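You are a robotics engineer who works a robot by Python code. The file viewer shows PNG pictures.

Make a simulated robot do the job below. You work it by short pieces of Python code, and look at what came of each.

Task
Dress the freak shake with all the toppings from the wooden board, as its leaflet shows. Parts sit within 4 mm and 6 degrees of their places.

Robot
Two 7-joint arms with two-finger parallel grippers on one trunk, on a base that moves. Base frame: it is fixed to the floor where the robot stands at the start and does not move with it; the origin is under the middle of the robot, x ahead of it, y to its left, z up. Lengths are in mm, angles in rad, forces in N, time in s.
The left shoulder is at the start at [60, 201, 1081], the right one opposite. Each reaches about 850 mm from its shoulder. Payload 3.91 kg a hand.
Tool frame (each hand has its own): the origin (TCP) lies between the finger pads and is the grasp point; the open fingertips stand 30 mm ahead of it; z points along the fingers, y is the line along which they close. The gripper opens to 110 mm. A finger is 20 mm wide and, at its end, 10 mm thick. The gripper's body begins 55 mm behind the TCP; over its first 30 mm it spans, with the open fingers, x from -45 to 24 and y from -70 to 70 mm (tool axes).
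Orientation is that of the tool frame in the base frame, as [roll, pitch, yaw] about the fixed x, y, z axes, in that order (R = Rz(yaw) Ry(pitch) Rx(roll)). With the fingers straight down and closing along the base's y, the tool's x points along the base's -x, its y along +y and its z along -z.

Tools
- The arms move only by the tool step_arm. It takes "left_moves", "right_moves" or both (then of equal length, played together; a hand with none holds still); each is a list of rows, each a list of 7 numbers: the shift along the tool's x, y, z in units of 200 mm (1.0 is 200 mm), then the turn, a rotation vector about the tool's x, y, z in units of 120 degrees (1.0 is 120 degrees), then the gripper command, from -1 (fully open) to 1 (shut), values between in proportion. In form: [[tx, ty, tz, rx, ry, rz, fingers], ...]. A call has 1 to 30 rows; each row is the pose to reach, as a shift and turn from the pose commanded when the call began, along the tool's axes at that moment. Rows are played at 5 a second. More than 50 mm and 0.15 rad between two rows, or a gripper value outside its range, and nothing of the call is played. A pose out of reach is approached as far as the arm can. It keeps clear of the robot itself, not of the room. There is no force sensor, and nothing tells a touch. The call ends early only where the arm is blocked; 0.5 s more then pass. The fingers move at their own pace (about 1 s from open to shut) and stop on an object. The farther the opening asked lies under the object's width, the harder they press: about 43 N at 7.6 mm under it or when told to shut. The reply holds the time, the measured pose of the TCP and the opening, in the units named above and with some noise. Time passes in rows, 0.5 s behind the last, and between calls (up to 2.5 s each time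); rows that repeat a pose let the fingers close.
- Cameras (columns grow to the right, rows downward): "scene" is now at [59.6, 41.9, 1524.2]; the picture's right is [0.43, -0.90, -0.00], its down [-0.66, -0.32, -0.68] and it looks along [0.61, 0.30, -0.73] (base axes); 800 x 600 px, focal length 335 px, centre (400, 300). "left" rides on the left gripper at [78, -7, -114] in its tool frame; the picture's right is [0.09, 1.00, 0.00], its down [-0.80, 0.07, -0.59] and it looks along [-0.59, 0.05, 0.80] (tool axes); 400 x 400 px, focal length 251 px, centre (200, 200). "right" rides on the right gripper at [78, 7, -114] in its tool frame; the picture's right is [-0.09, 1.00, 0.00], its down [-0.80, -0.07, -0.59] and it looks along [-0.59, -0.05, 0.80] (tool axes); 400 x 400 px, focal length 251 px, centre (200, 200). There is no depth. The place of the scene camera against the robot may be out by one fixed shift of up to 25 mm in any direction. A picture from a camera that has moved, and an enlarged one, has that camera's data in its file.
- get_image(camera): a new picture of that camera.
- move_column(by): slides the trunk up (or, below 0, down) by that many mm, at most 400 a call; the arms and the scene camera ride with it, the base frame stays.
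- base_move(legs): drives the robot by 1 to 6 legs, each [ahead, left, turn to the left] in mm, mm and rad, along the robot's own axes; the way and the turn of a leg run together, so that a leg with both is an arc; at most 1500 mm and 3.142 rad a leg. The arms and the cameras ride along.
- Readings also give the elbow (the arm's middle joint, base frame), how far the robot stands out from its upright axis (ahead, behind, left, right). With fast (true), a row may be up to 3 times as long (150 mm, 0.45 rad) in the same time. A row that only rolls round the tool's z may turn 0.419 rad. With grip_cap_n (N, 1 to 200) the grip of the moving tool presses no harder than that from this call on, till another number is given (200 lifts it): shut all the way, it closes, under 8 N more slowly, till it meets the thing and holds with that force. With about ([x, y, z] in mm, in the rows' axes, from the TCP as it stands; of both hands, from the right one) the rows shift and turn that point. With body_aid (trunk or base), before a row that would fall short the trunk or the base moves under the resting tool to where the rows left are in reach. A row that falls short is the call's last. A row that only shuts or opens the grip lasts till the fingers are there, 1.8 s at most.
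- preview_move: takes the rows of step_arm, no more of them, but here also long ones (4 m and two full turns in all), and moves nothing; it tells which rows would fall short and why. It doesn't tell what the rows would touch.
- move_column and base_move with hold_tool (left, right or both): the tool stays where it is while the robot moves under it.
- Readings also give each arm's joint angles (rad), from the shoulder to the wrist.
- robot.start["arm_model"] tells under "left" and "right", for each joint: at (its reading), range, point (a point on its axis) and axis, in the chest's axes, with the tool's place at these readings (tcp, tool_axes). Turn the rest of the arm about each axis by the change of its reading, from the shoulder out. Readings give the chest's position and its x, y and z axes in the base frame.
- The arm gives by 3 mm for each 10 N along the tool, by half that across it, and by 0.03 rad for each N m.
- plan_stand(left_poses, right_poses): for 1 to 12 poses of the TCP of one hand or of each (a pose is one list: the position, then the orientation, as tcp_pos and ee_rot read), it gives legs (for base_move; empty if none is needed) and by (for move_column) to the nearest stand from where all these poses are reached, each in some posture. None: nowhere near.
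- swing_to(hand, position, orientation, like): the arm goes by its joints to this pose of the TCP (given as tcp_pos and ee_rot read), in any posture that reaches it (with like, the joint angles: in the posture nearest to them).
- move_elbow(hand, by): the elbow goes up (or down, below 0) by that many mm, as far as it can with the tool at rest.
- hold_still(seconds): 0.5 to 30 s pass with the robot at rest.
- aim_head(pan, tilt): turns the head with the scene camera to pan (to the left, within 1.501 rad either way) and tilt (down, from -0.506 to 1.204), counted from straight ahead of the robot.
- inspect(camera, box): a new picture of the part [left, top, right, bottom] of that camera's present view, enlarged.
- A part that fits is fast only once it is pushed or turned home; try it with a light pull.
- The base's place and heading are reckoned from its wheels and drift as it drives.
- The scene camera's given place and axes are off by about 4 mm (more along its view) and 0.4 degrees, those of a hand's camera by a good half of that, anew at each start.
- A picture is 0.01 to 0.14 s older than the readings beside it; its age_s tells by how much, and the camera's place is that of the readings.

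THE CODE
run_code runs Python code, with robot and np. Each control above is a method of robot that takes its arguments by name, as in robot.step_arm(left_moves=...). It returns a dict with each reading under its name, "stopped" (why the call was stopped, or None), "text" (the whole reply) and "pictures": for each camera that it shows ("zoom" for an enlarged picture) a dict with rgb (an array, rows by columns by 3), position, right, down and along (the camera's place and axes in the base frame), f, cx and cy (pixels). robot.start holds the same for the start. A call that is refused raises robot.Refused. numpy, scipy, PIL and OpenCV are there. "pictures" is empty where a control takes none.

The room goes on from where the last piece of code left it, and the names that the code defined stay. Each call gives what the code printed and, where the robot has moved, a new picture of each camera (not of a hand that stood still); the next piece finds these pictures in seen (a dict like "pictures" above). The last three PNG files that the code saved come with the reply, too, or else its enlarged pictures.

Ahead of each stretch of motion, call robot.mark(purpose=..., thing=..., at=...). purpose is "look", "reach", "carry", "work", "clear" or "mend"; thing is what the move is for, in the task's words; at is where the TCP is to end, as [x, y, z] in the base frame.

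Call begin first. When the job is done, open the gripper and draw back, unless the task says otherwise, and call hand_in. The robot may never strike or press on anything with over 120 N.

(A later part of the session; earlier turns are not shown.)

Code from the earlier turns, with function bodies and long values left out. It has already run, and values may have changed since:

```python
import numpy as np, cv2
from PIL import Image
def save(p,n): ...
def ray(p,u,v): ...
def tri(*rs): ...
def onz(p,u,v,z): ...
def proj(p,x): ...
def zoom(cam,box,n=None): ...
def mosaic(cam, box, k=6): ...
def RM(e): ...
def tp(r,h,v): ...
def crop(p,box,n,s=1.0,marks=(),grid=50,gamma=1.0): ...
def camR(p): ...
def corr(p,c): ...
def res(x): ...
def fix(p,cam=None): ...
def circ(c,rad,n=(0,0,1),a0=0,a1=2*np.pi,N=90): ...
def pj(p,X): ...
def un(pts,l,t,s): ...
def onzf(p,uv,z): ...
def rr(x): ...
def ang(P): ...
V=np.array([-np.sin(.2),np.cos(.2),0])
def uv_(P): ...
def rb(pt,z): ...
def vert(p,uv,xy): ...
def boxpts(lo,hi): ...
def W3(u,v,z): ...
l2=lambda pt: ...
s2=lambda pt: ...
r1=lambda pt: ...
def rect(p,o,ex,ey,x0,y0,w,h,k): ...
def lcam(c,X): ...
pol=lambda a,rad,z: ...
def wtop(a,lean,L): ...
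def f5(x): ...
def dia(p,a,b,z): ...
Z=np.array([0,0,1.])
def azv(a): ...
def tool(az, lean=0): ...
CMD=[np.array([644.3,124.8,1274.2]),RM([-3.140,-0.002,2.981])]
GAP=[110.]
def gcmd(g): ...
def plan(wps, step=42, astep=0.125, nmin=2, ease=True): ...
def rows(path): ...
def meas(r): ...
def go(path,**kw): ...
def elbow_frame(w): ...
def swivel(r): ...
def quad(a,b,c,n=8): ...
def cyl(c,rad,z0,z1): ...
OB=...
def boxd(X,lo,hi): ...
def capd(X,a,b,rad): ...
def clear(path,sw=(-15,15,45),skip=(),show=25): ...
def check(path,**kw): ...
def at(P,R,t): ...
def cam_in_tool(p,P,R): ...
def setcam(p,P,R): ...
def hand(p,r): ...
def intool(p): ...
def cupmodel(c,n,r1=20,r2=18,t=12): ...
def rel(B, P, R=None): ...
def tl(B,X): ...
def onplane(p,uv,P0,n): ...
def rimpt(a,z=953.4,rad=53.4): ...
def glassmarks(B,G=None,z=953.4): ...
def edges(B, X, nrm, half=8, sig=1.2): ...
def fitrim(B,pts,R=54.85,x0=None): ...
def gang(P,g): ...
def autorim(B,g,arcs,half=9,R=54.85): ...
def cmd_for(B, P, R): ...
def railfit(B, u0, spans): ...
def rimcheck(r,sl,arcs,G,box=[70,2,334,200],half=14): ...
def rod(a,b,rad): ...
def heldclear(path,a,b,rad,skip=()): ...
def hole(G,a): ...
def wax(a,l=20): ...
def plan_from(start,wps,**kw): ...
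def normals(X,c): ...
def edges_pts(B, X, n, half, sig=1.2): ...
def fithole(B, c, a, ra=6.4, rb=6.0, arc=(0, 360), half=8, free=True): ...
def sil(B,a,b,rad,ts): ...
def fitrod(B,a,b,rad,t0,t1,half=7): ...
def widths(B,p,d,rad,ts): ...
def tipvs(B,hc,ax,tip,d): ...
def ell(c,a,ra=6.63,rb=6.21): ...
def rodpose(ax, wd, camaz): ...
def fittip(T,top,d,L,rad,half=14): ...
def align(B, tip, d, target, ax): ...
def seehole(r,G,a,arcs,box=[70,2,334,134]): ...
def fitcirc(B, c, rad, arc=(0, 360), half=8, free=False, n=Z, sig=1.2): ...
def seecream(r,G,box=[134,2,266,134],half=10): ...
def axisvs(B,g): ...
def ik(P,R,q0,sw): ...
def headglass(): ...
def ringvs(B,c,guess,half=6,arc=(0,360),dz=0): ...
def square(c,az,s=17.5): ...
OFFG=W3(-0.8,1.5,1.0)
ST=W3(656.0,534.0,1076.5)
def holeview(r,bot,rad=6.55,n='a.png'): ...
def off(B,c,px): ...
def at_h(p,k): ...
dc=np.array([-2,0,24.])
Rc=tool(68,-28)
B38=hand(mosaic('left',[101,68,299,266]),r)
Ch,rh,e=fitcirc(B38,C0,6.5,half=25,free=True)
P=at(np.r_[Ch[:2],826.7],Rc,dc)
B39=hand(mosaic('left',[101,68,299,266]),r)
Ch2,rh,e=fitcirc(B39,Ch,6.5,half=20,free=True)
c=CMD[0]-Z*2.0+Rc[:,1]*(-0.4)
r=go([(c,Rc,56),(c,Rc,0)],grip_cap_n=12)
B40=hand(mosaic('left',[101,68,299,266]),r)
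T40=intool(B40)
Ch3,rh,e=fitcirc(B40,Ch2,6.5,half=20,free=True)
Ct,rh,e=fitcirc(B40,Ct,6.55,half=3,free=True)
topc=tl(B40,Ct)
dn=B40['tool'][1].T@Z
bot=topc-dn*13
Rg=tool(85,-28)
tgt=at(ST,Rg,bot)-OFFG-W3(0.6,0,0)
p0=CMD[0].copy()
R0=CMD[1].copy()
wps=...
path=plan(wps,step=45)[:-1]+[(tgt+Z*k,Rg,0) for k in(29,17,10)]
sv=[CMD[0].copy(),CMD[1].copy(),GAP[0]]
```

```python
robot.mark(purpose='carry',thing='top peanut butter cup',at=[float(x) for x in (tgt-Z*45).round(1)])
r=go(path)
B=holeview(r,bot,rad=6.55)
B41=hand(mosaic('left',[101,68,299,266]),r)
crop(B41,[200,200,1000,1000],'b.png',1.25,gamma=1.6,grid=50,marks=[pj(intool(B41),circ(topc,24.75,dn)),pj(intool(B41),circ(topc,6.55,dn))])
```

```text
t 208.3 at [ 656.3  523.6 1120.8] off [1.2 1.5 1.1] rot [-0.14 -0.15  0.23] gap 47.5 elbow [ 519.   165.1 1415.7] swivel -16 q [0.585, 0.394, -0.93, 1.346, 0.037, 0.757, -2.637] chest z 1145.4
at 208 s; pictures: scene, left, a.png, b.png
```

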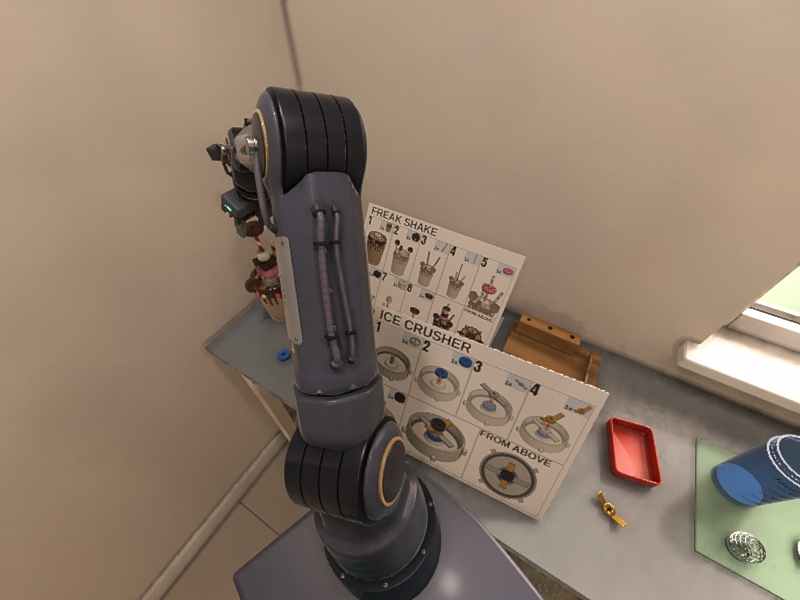

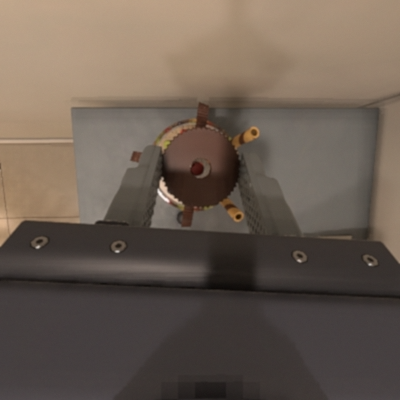

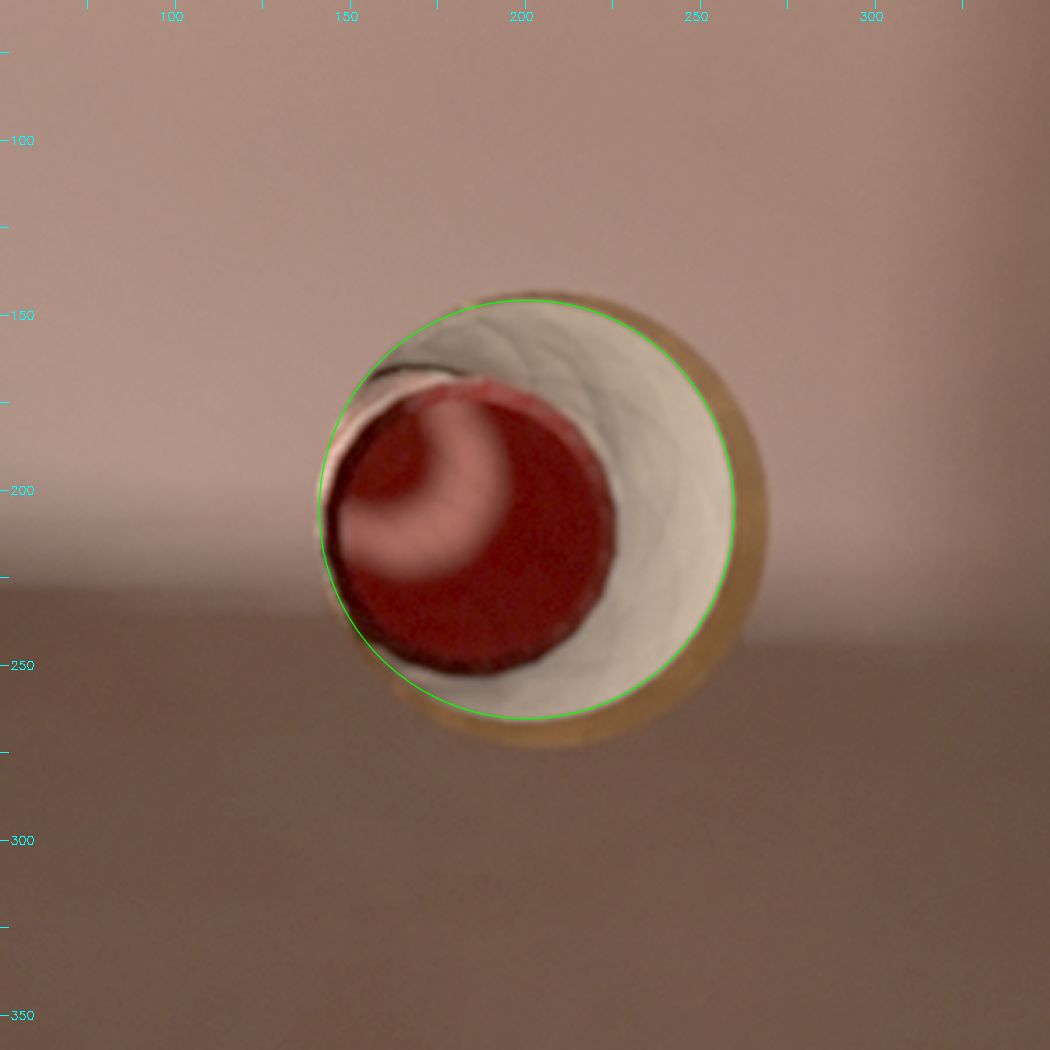

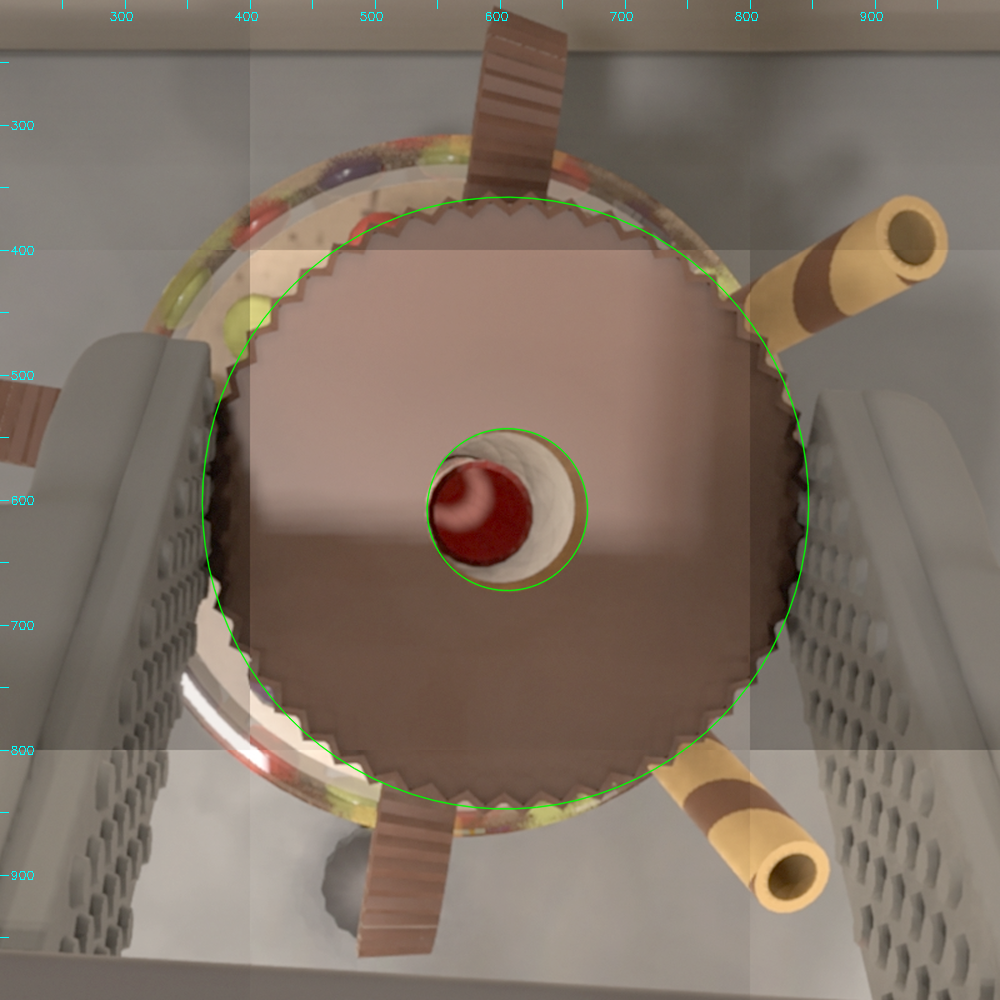

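```python
s,d=off(B,bot,(50+470/3.5,60+527/3.5));print(uv_(s))
Rk=CMD[1].copy();z0=CMD[0][2]-d[2]
p=CMD[0]-np.r_[d[:2],0]*0.85
r=go([at_h(p,5.5),at_h(p,2)])
B=holeview(r,bot,rad=6.55)
```

```text
hole - straw top [ 1.48  0.76 10.08]
[ 656.2  534.1 1076.5]
t 209.1 at [ 652.7  523.3 1112. ] off [-1.2  1.9  0.4] rot [-0.14 -0.15  0.23] gap 47.5 elbow [ 518.5  164.4 1412.7] swivel -16 q [0.593, 0.4, -0.923, 1.363, 0.042, 0.735, -2.641] chest z 1145.4
at 209 s; pictures: scene, left, a.png
```

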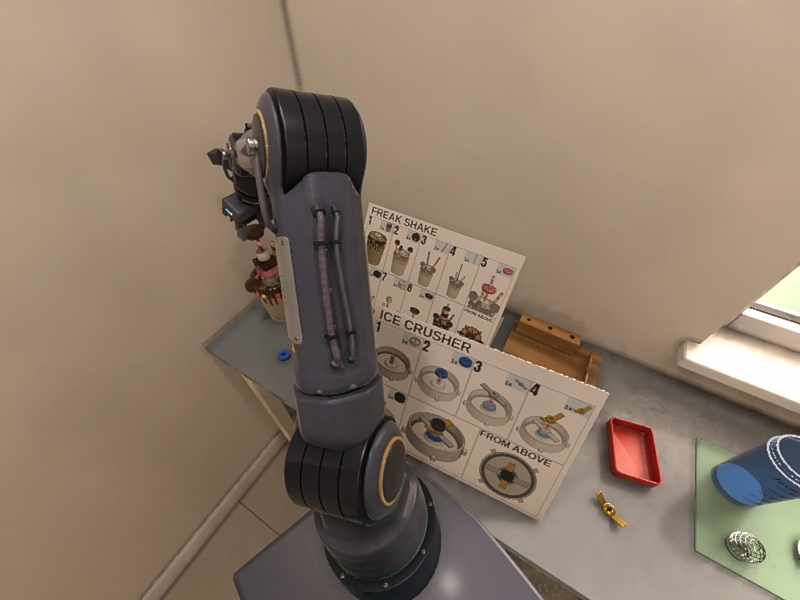

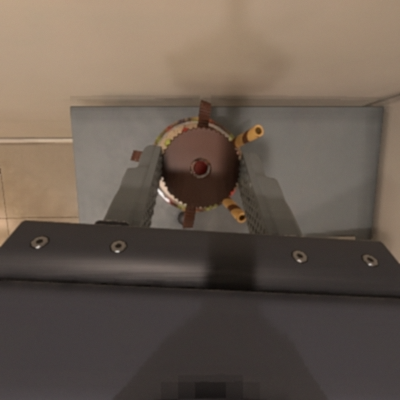

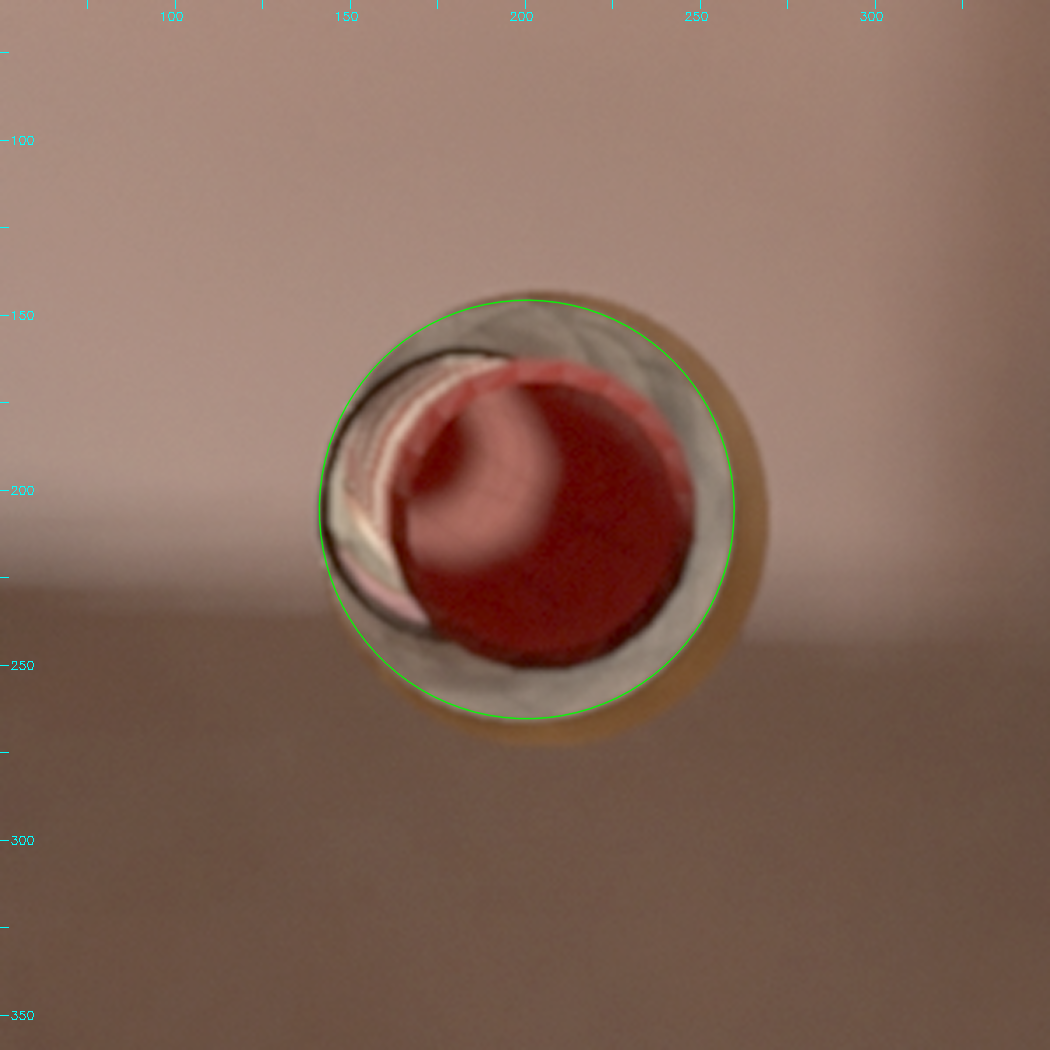

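```python
s,d=off(B,bot,(50+543/3.5,60+514/3.5))
p=CMD[0]-np.r_[d[:2],0]*0.3
r=go([at_h(p,k) for k in (-1.5,-7,-17,-29,-38,-43,-45.3)])
B=holeview(r,bot,rad=6.55)
B42=hand(mosaic('left',[101,68,299,266]),r)
crop(B42,[200,200,1000,1000],'b.png',1.25,gamma=1.6,grid=50,marks=[pj(intool(B42),circ(topc,24.75,dn)),pj(intool(B42),circ(topc,6.55,dn))])
print('bottom',uv_(B42['tool'][0]+B42['tool'][1]@bot))
crop(fix(zoom('scene',[215,215,335,305]),'scene'),[0,0,800,600],'c.png',1.3,gamma=1.4,grid=0)
```

```text
hole - straw top [-0.61  0.17  2.23]
t 210.7 at [ 654.1  524.1 1065.9] off [0.1 2.7 1.6] rot [-0.09  0.07  0.23] gap 47.5 elbow [ 534.5  175.5 1395.9] swivel -17 q [0.654, 0.464, -0.869, 1.417, 0.08, 0.62, -2.646] chest z 1145.4
bottom [ 654.8  534.8 1032.6]
at 211 s; pictures: scene, left, a.png, b.png, c.png
```

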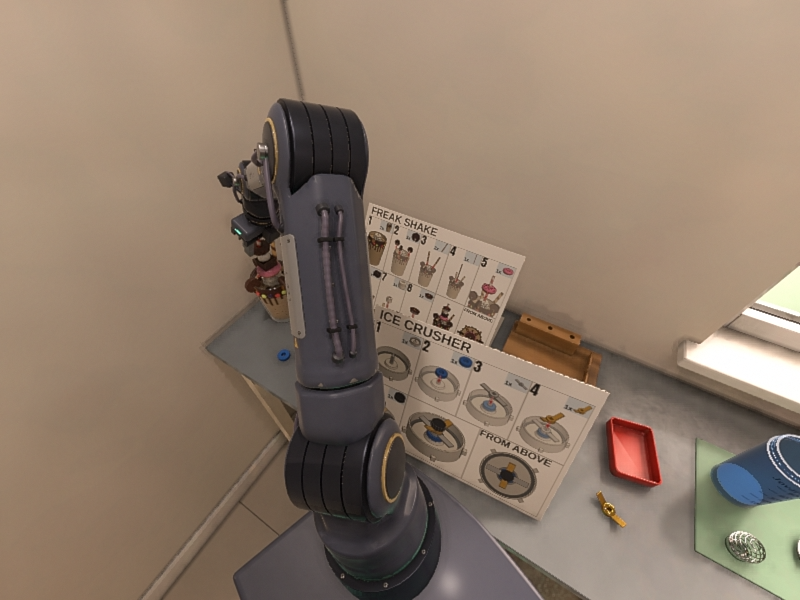

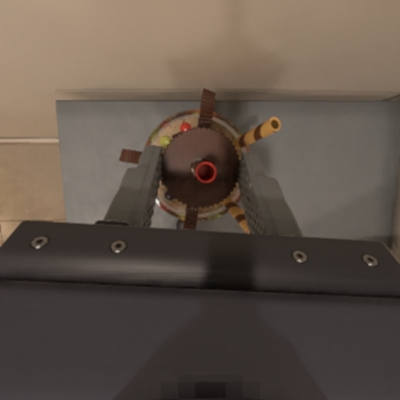

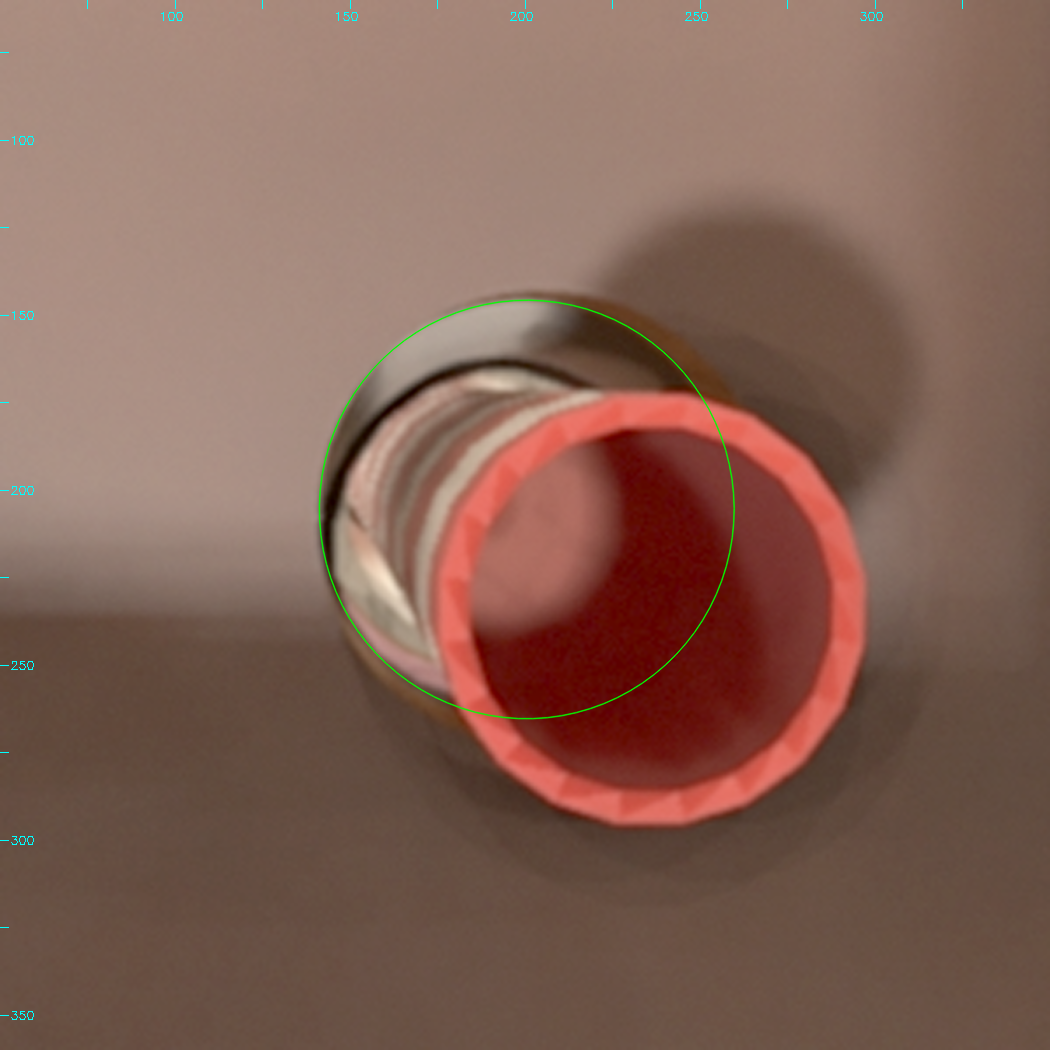

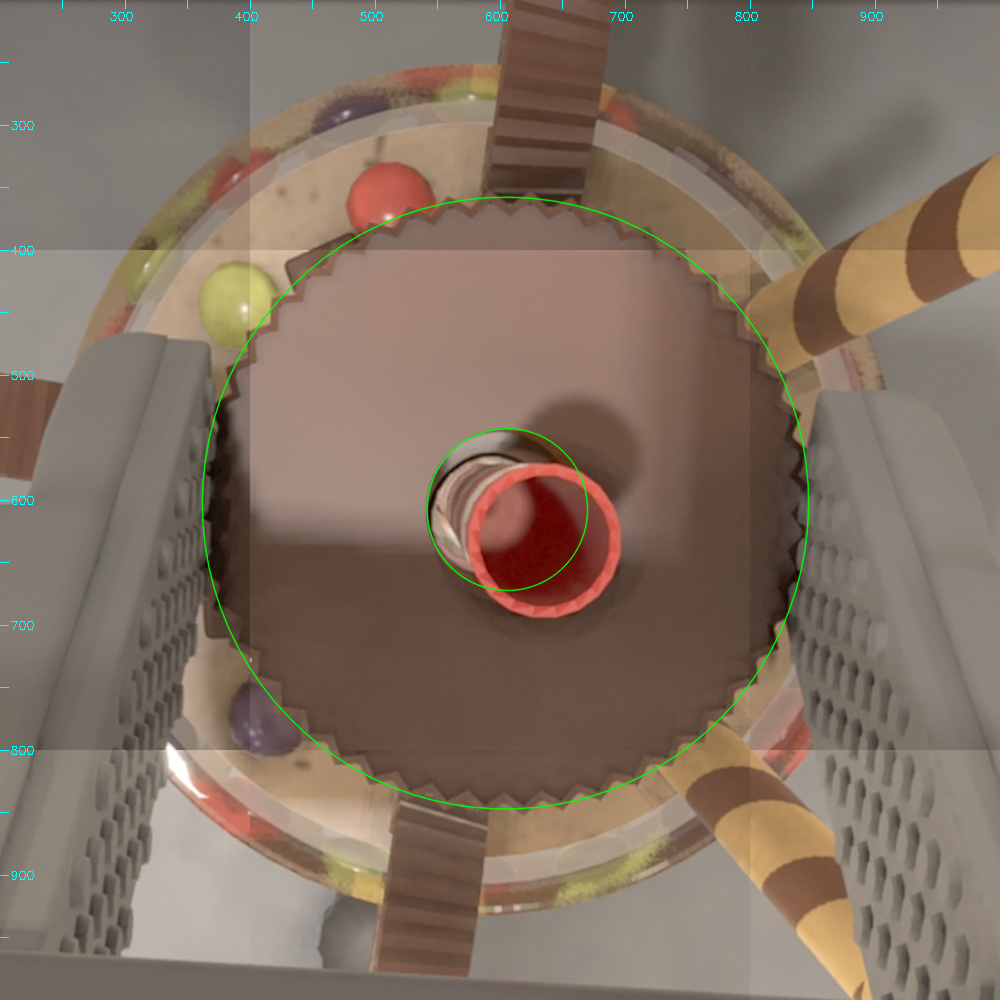

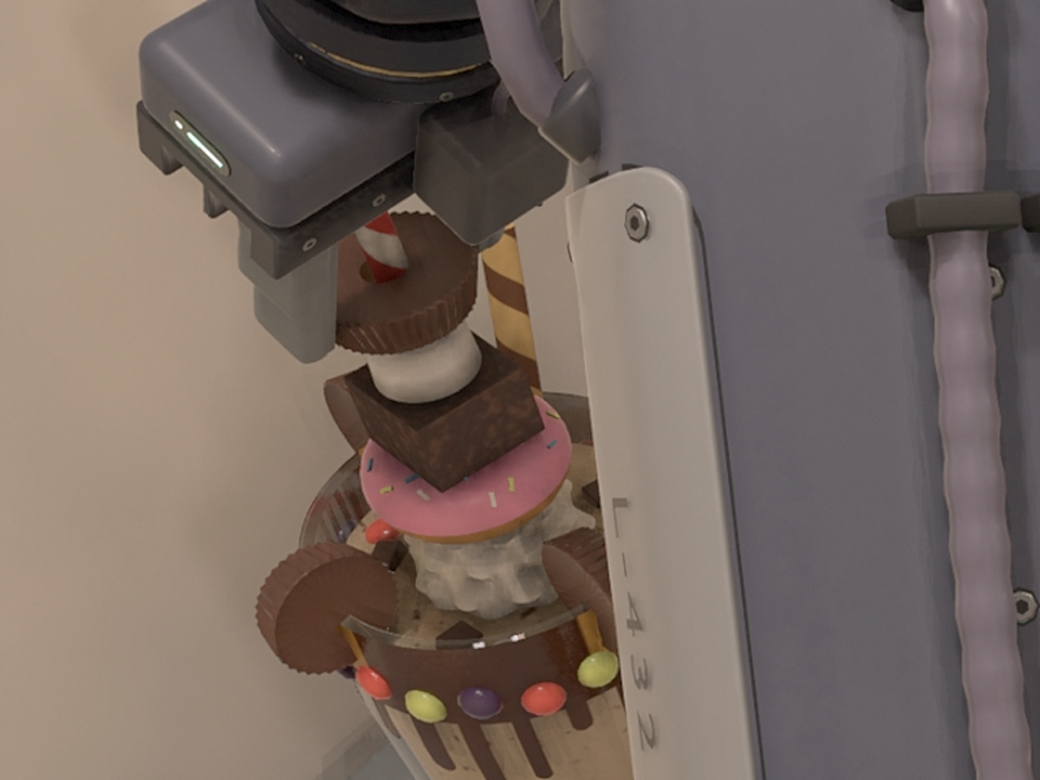

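```python
s,d=off(B,bot,(50+650/3.5,60+608/3.5))
pp=CMD[0]-Z*1.5-np.r_[d[:2],0]*0.4
r=go([(pp,Rk,0)])
robot.mark(purpose='clear',thing='top peanut butter cup',at=[float(x) for x in W3(700,250,1190).round(1)])
r=go([(pp,Rk,62)])
B43=hand(mosaic('left',[101,68,299,266]),r)
crop(B43,[200,200,1000,1000],'b.png',1.25,gamma=1.6,grid=50,marks=[pj(intool(B43),circ(topc,24.75,dn)),pj(intool(B43),circ(topc,6.55,dn))])
print('bottom',uv_(B43['tool'][0]+B43['tool'][1]@bot))
crop(fix(zoom('scene',[215,215,335,305]),'scene'),[0,0,800,600],'c.png',1.3,gamma=1.4,grid=0)
```

```text
hole - straw top [ -0.84   1.33 -43.94]
t 211.8 at [ 654.1  523.9 1065.9] off [-0.2  3.1  3.1] rot [-0.13  0.13  0.28] gap 47.5 elbow [ 534.5  175.5 1395.9] swivel -17 q [0.653, 0.464, -0.871, 1.419, 0.079, 0.616, -2.642] chest z 1145.4
t 212.4 at [ 654.   522.3 1064.7] off [-0.3  1.5  1.9] rot [ 0.33  0.13 -0.23] gap 61.8 elbow [ 535.5  176.9 1395.2] swivel -17 q [0.646, 0.473, -0.878, 1.421, 0.075, 0.616, -2.628] chest z 1145.3
bottom [ 655.4  534.  1030.1]
at 212 s; pictures: scene, left, b.png, c.png
```

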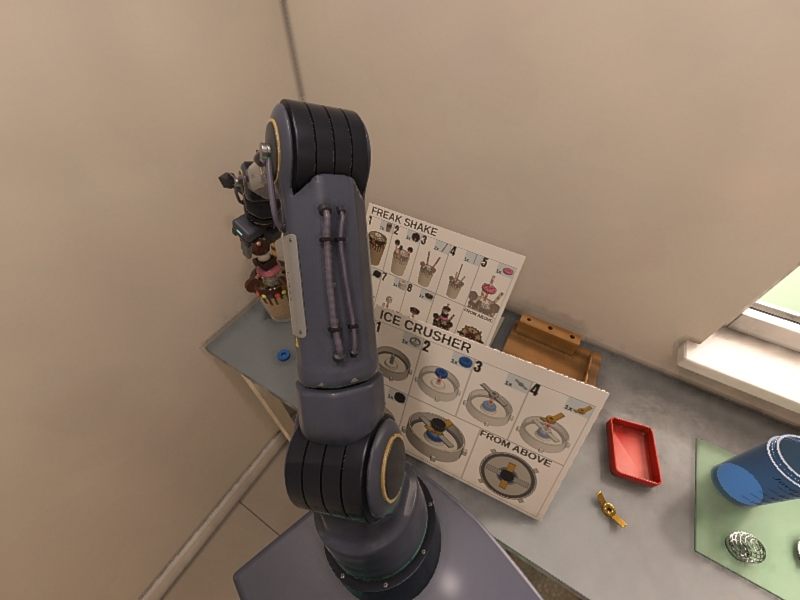

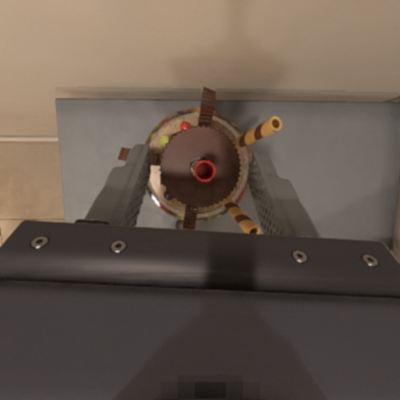

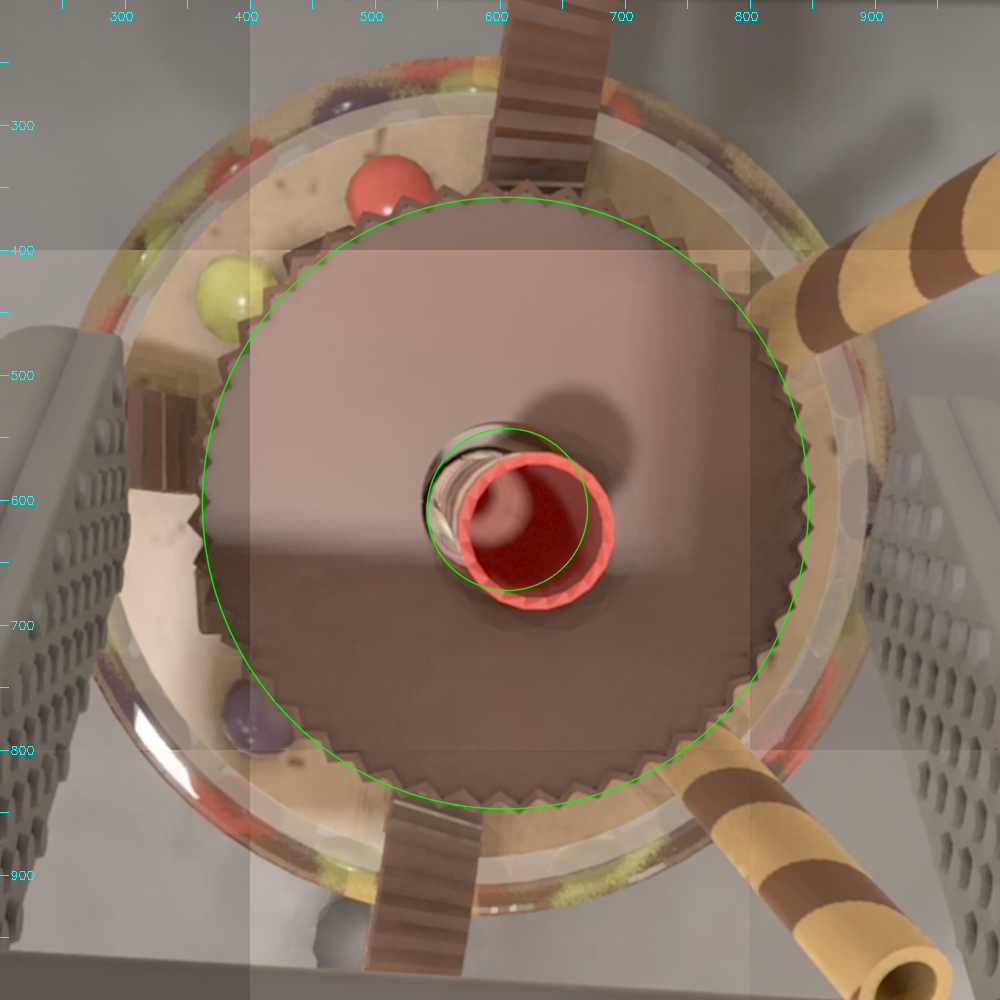

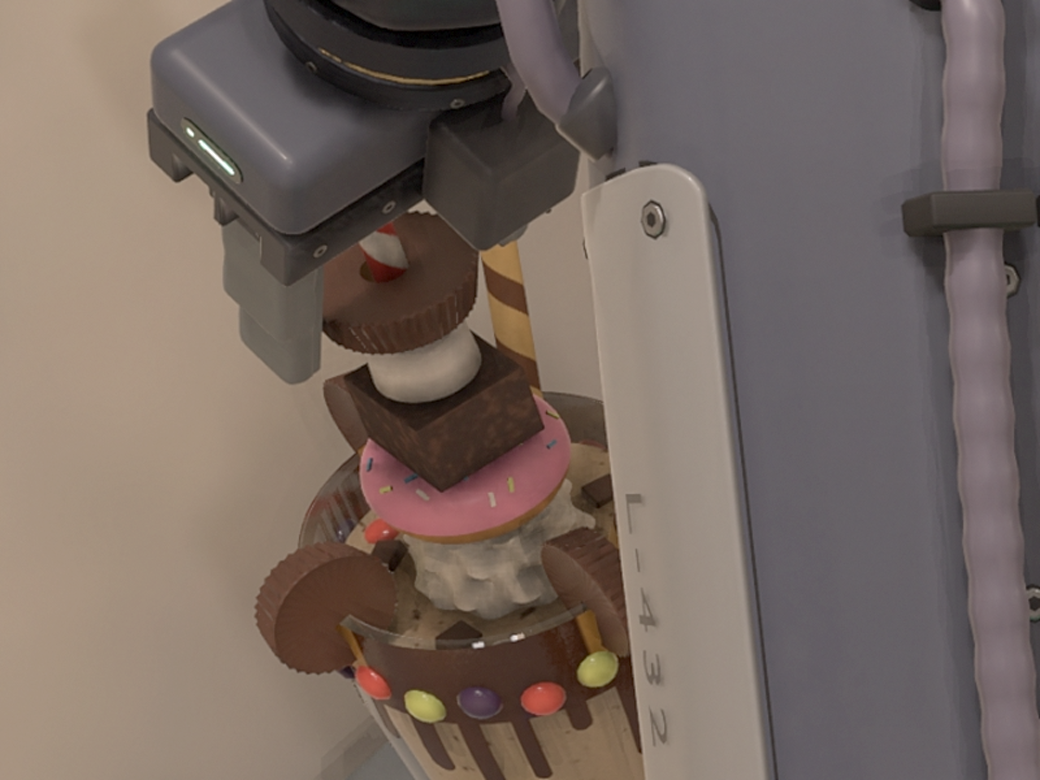

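```python
p0=CMD[0].copy()
wps=[(p0+Z*35,Rk,64),(p0+Z*85-V*35,Rk,85),(W3(655,380,1185),Rk,110)]
path=plan(wps,step=42)
check(path,show=35)
robot.mark(purpose='clear',thing='freak shake',at=[float(x) for x in path[-1][0].round(1)])
r=go(path)
S=fix(zoom('scene',[205,222,345,327]),'scene')
crop(S,[0,0,800,600],'a.png',1.4,gamma=1.4,grid=0)
crop(fix(zoom('scene',[230,222,320,290]),'scene'),[0,0,800,600],'c.png',1.4,gamma=1.4,grid=0)
```

```text
rows 7 wrist reach 501 {'straw/finger': (25.7, 0)}
every row is in reach
t 214.4 at [ 652.9  379.4 1184.7] off [-2.1 -0.6 -0.3] rot [-0.22 -0.04 -0.07] gap 108.3 elbow [ 366.3  168.6 1455.5] swivel 22 q [-0.309, -0.11, -1.107, 1.667, -0.84, 1.089, -1.859] chest z 1143.8
at 214 s; pictures: scene, left, a.png, c.png
```

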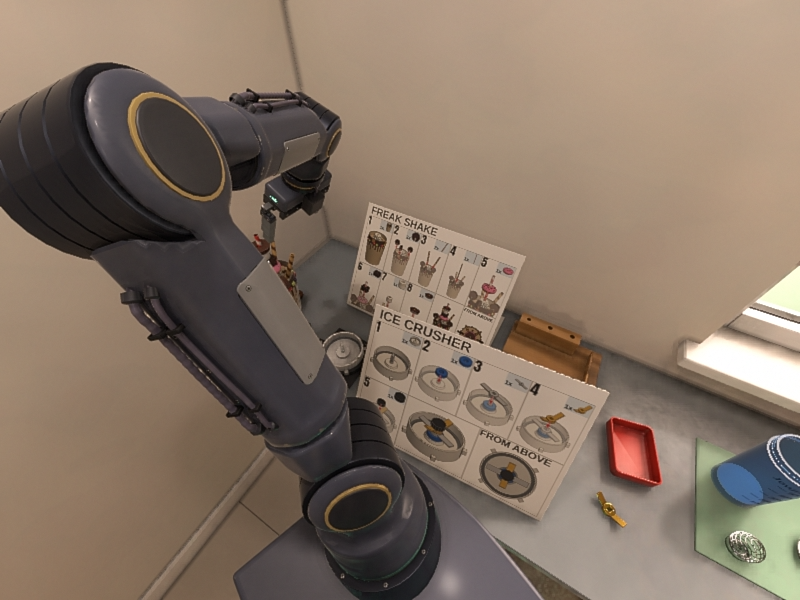

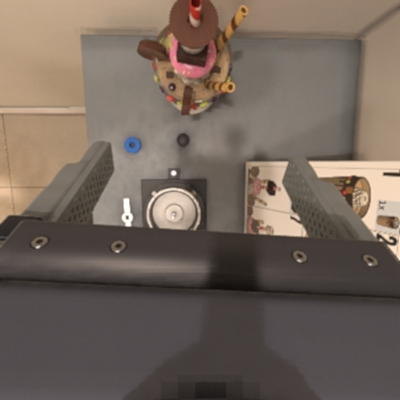

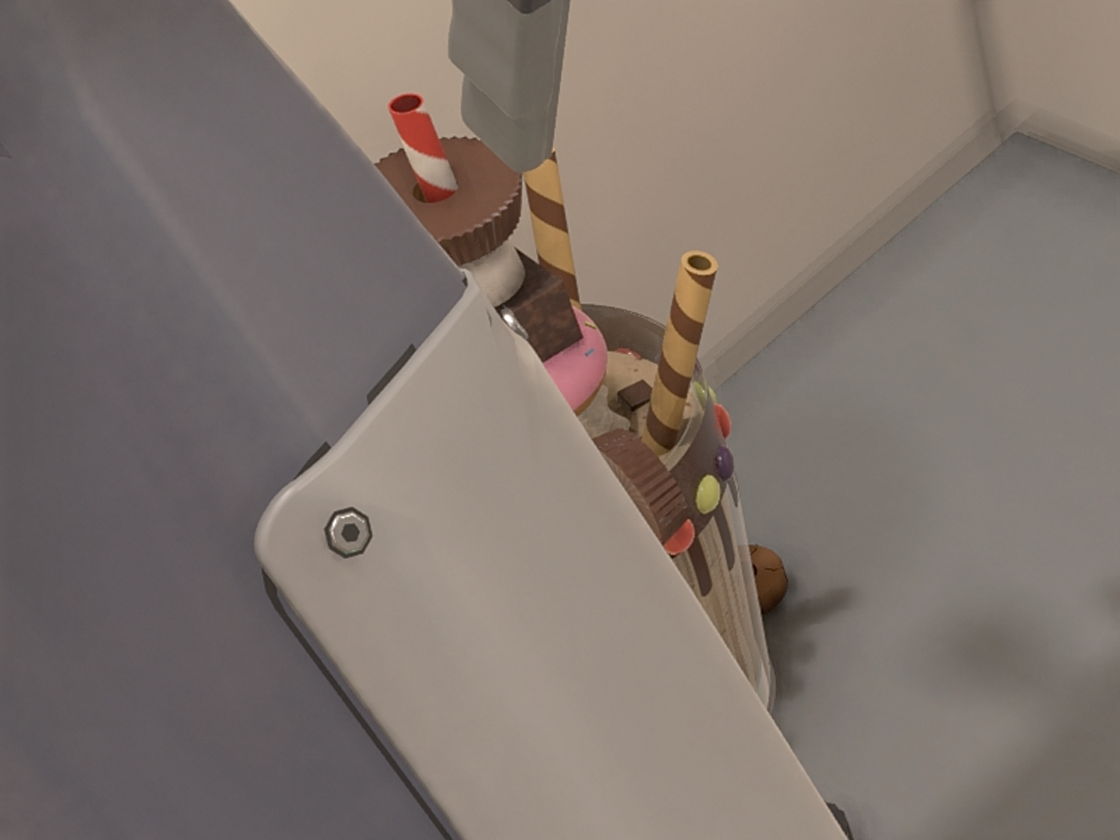

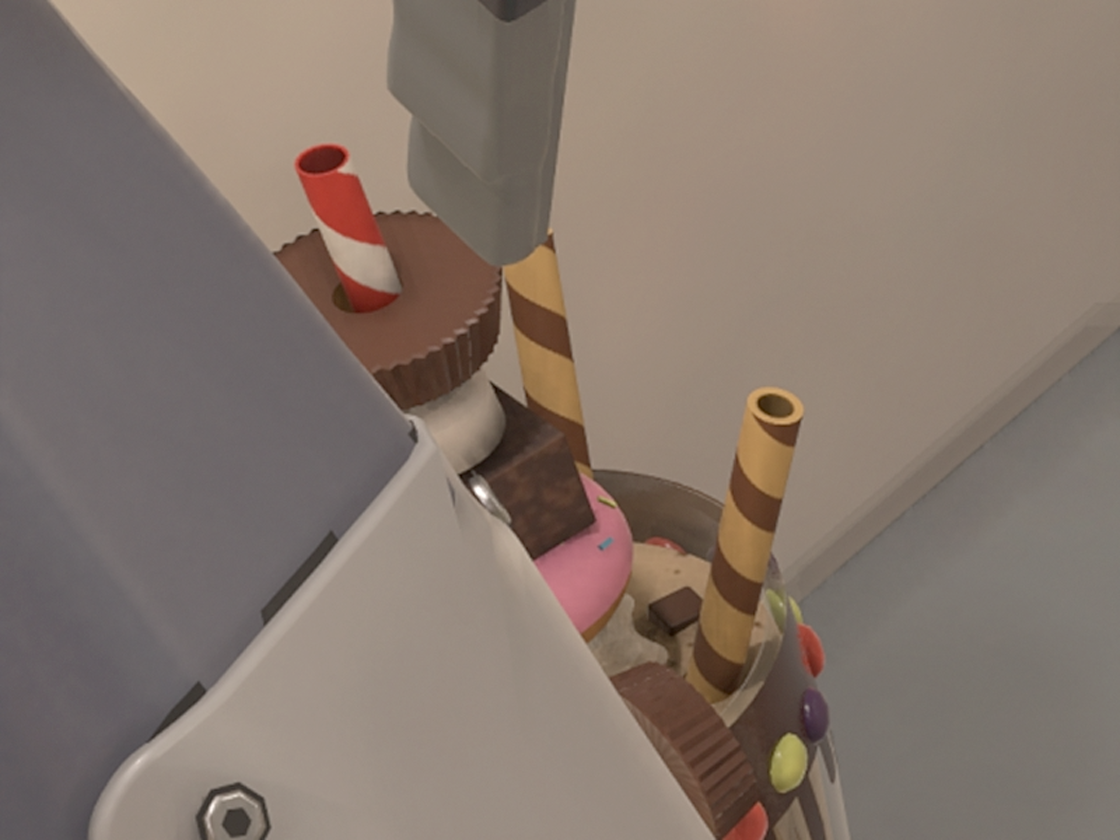

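```python
B44=hand(mosaic('left',[125,0,257,132]),r)
mk=[pj(B44,circ(W3(656,534,1045.6),24.75)),pj(B44,circ(W3(656,534,1076.5),4.9)),pj(B44,circ(W3(656,534,952),47))]
crop(B44,[0,0,800,800],'a.png',1.3,gamma=1.5,grid=0)
L=mosaic('scene',[335,195,530,350])
crop(L,[0,0,1250,950],'b.png',1.2,gamma=1.2,grid=0)
print(L['rgb'].shape)
Rr=robot.get_image(camera='right')['pictures']['right']
Sb=fix(zoom('scene',[485,300,625,405]),'scene')
im=np.hstack([cv2.resize(Rr['rgb'],(600,600),interpolation=cv2.INTER_CUBIC),Sb['rgb']]);Image.fromarray(im).save('c.png')
import os;print(sorted(os.listdir('.')))
```

```text
(1200, 1600, 3)
['.link', '.mark', '.new', '.shown', 'a.png', 'b.png', 'c.png', 'now.json', 'pics', 'printed.txt']
at 214 s; pictures: a.png, b.png, c.png
```

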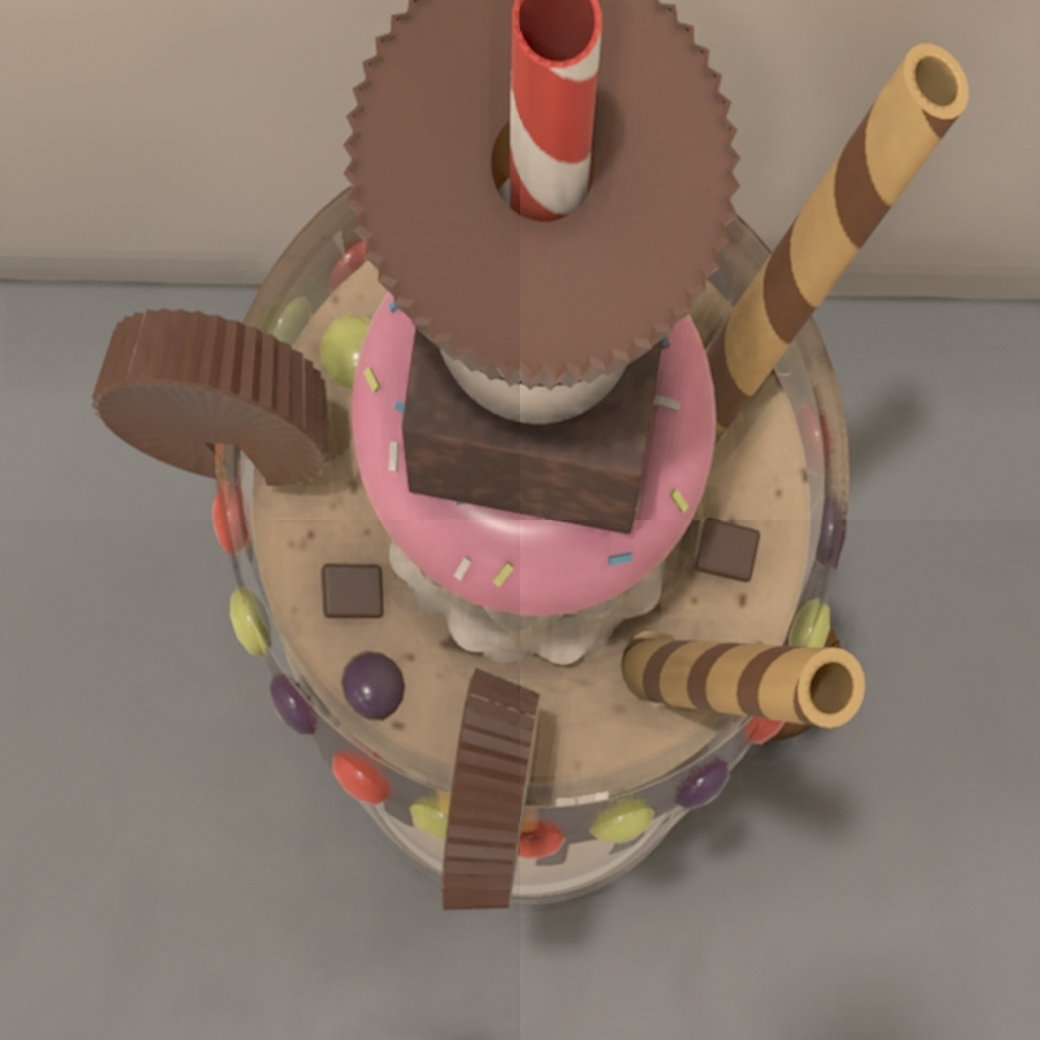

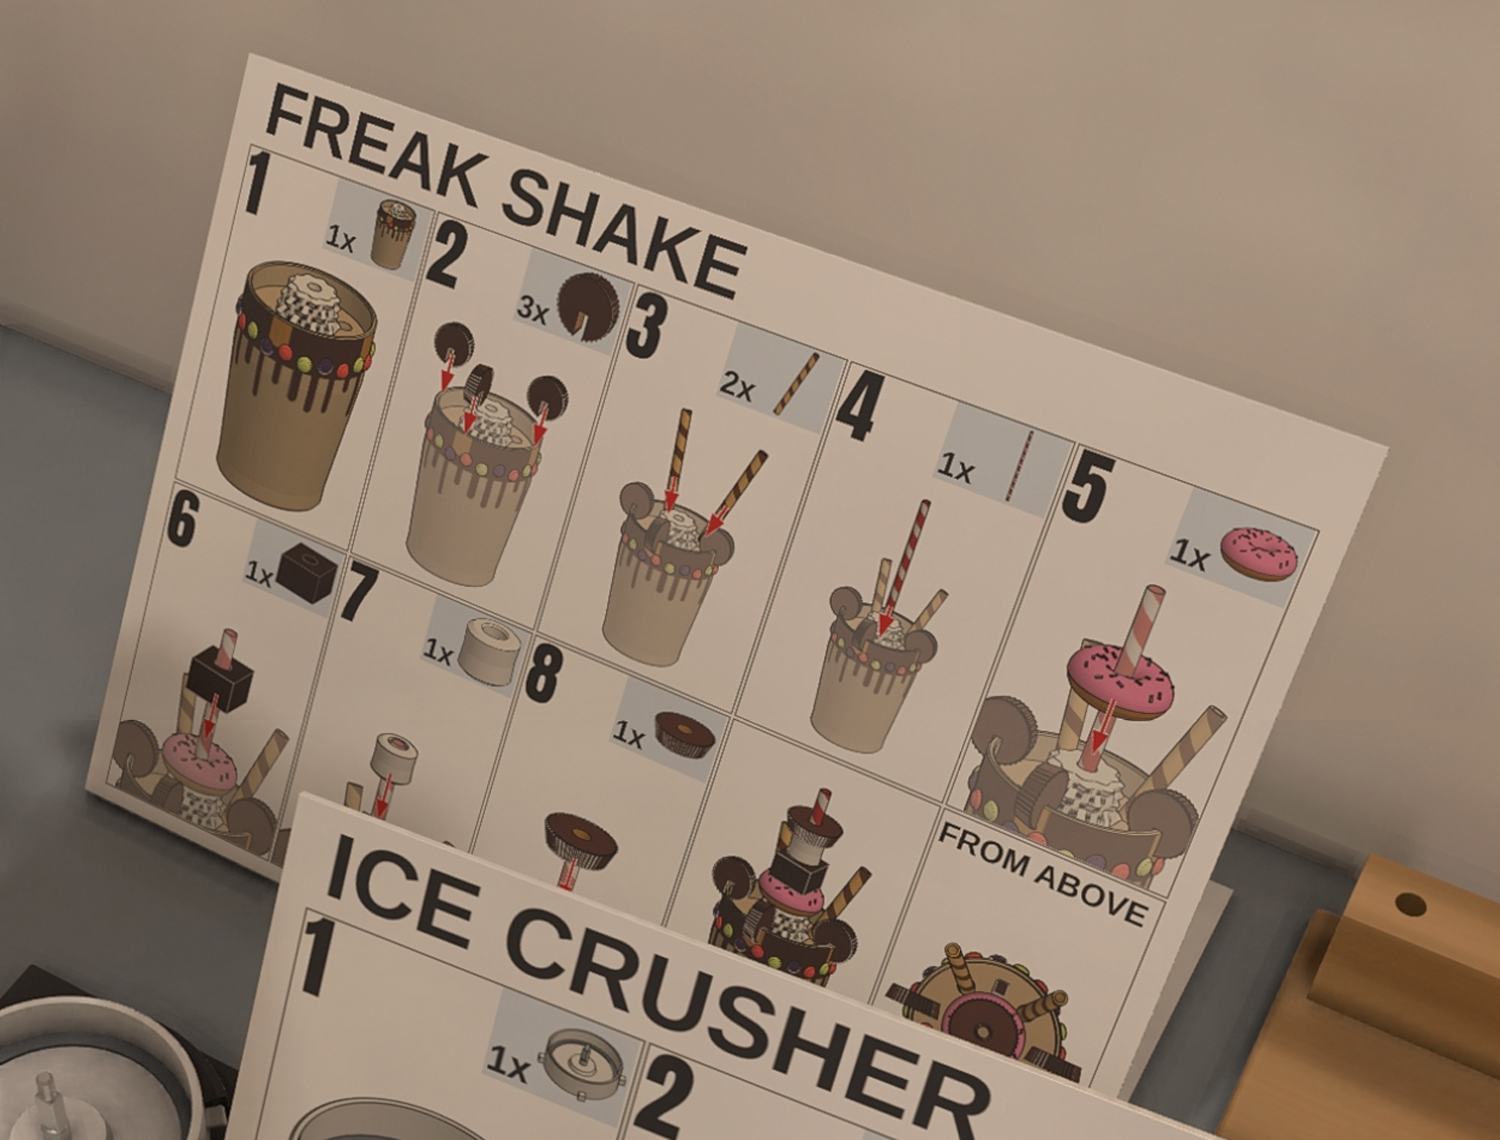

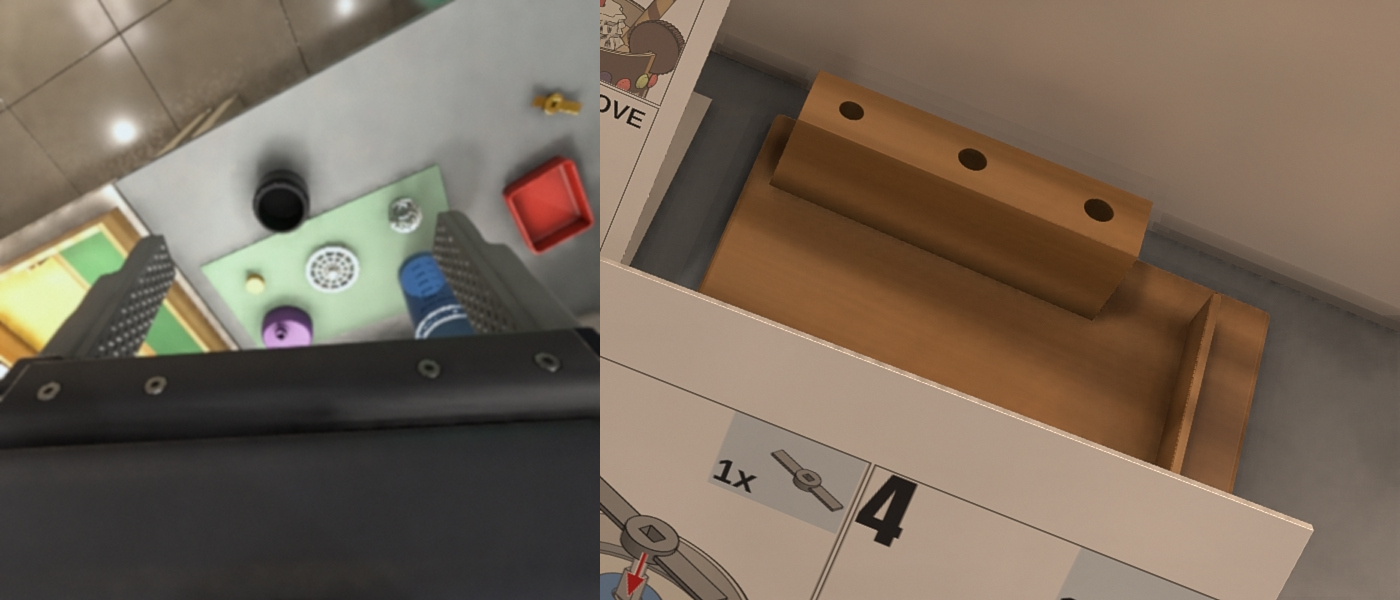

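```python
Gc=W3(656,534,0)
def Pz(z): return np.r_[Gc[:2],z]
ct,rt,e1=fitcirc(B44,Pz(1045.6),24.2,arc=(170,370),half=14);print('top cup',uv_(ct),e1)
cd,rd,e2=fitcirc(B44,Pz(977),27,arc=(185,355),half=25,free=True);print('donut',uv_(cd),rd,e2)
cs,rs,e3=fitcirc(B44,Pz(1076.5),4.9,arc=(170,370),half=20);print('straw top',uv_(cs),e3)
crop(B44,[0,0,800,800],'a.png',1.3,gamma=1.5,grid=0,marks=[pj(B44,circ(ct,24.75)),pj(B44,circ(ct,6.55)),pj(B44,circ(cd,rd)),pj(B44,circ(cs,4.9)),pj(B44,circ(Pz(952),47))])
```

```text
top cup [ 654.8  533.9 1045.6] 0.273
donut [655.2 532.5 977. ] 29.32 0.058
straw top [ 655.8  535.6 1076.5] 0.169
at 214 s; pictures: a.png
```

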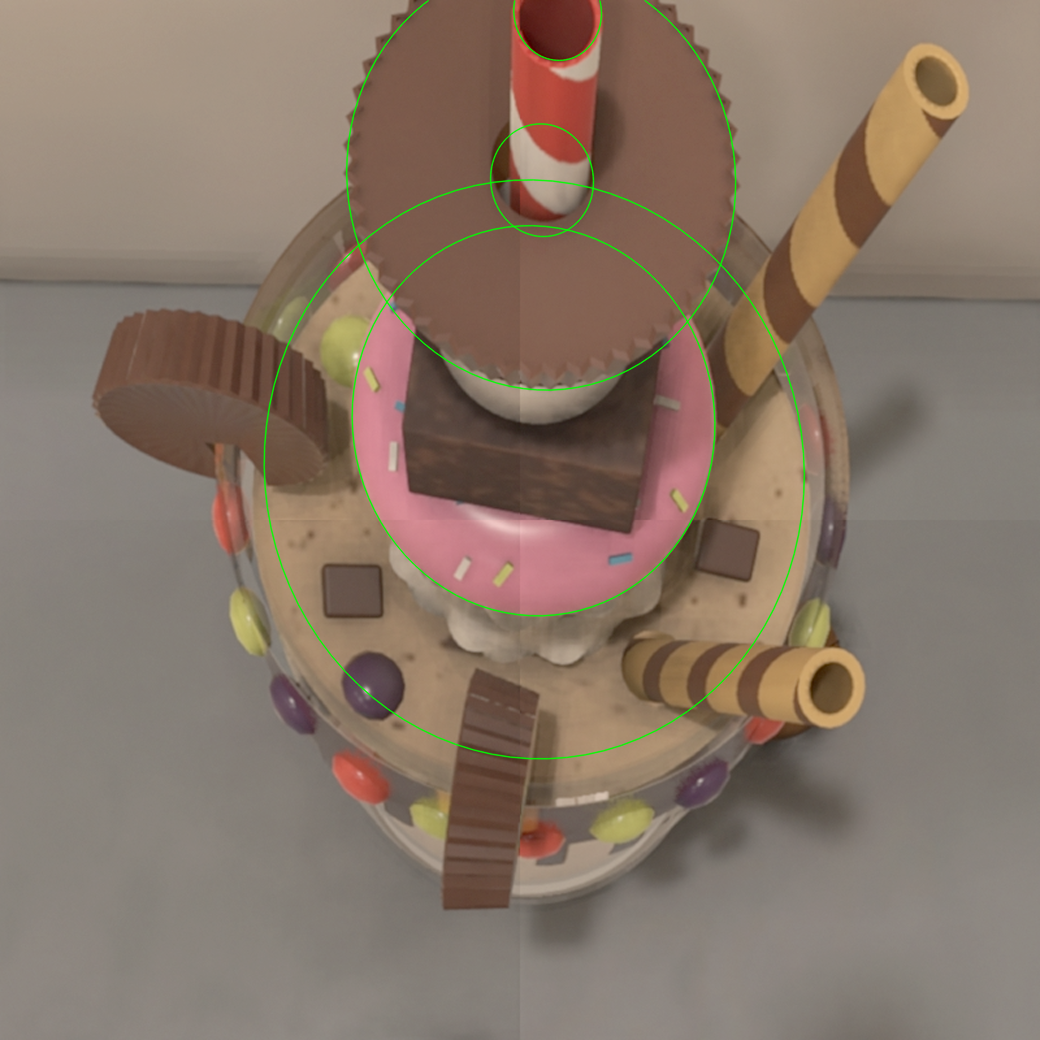

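Request:
hand_in()

```text
Handed in.
```

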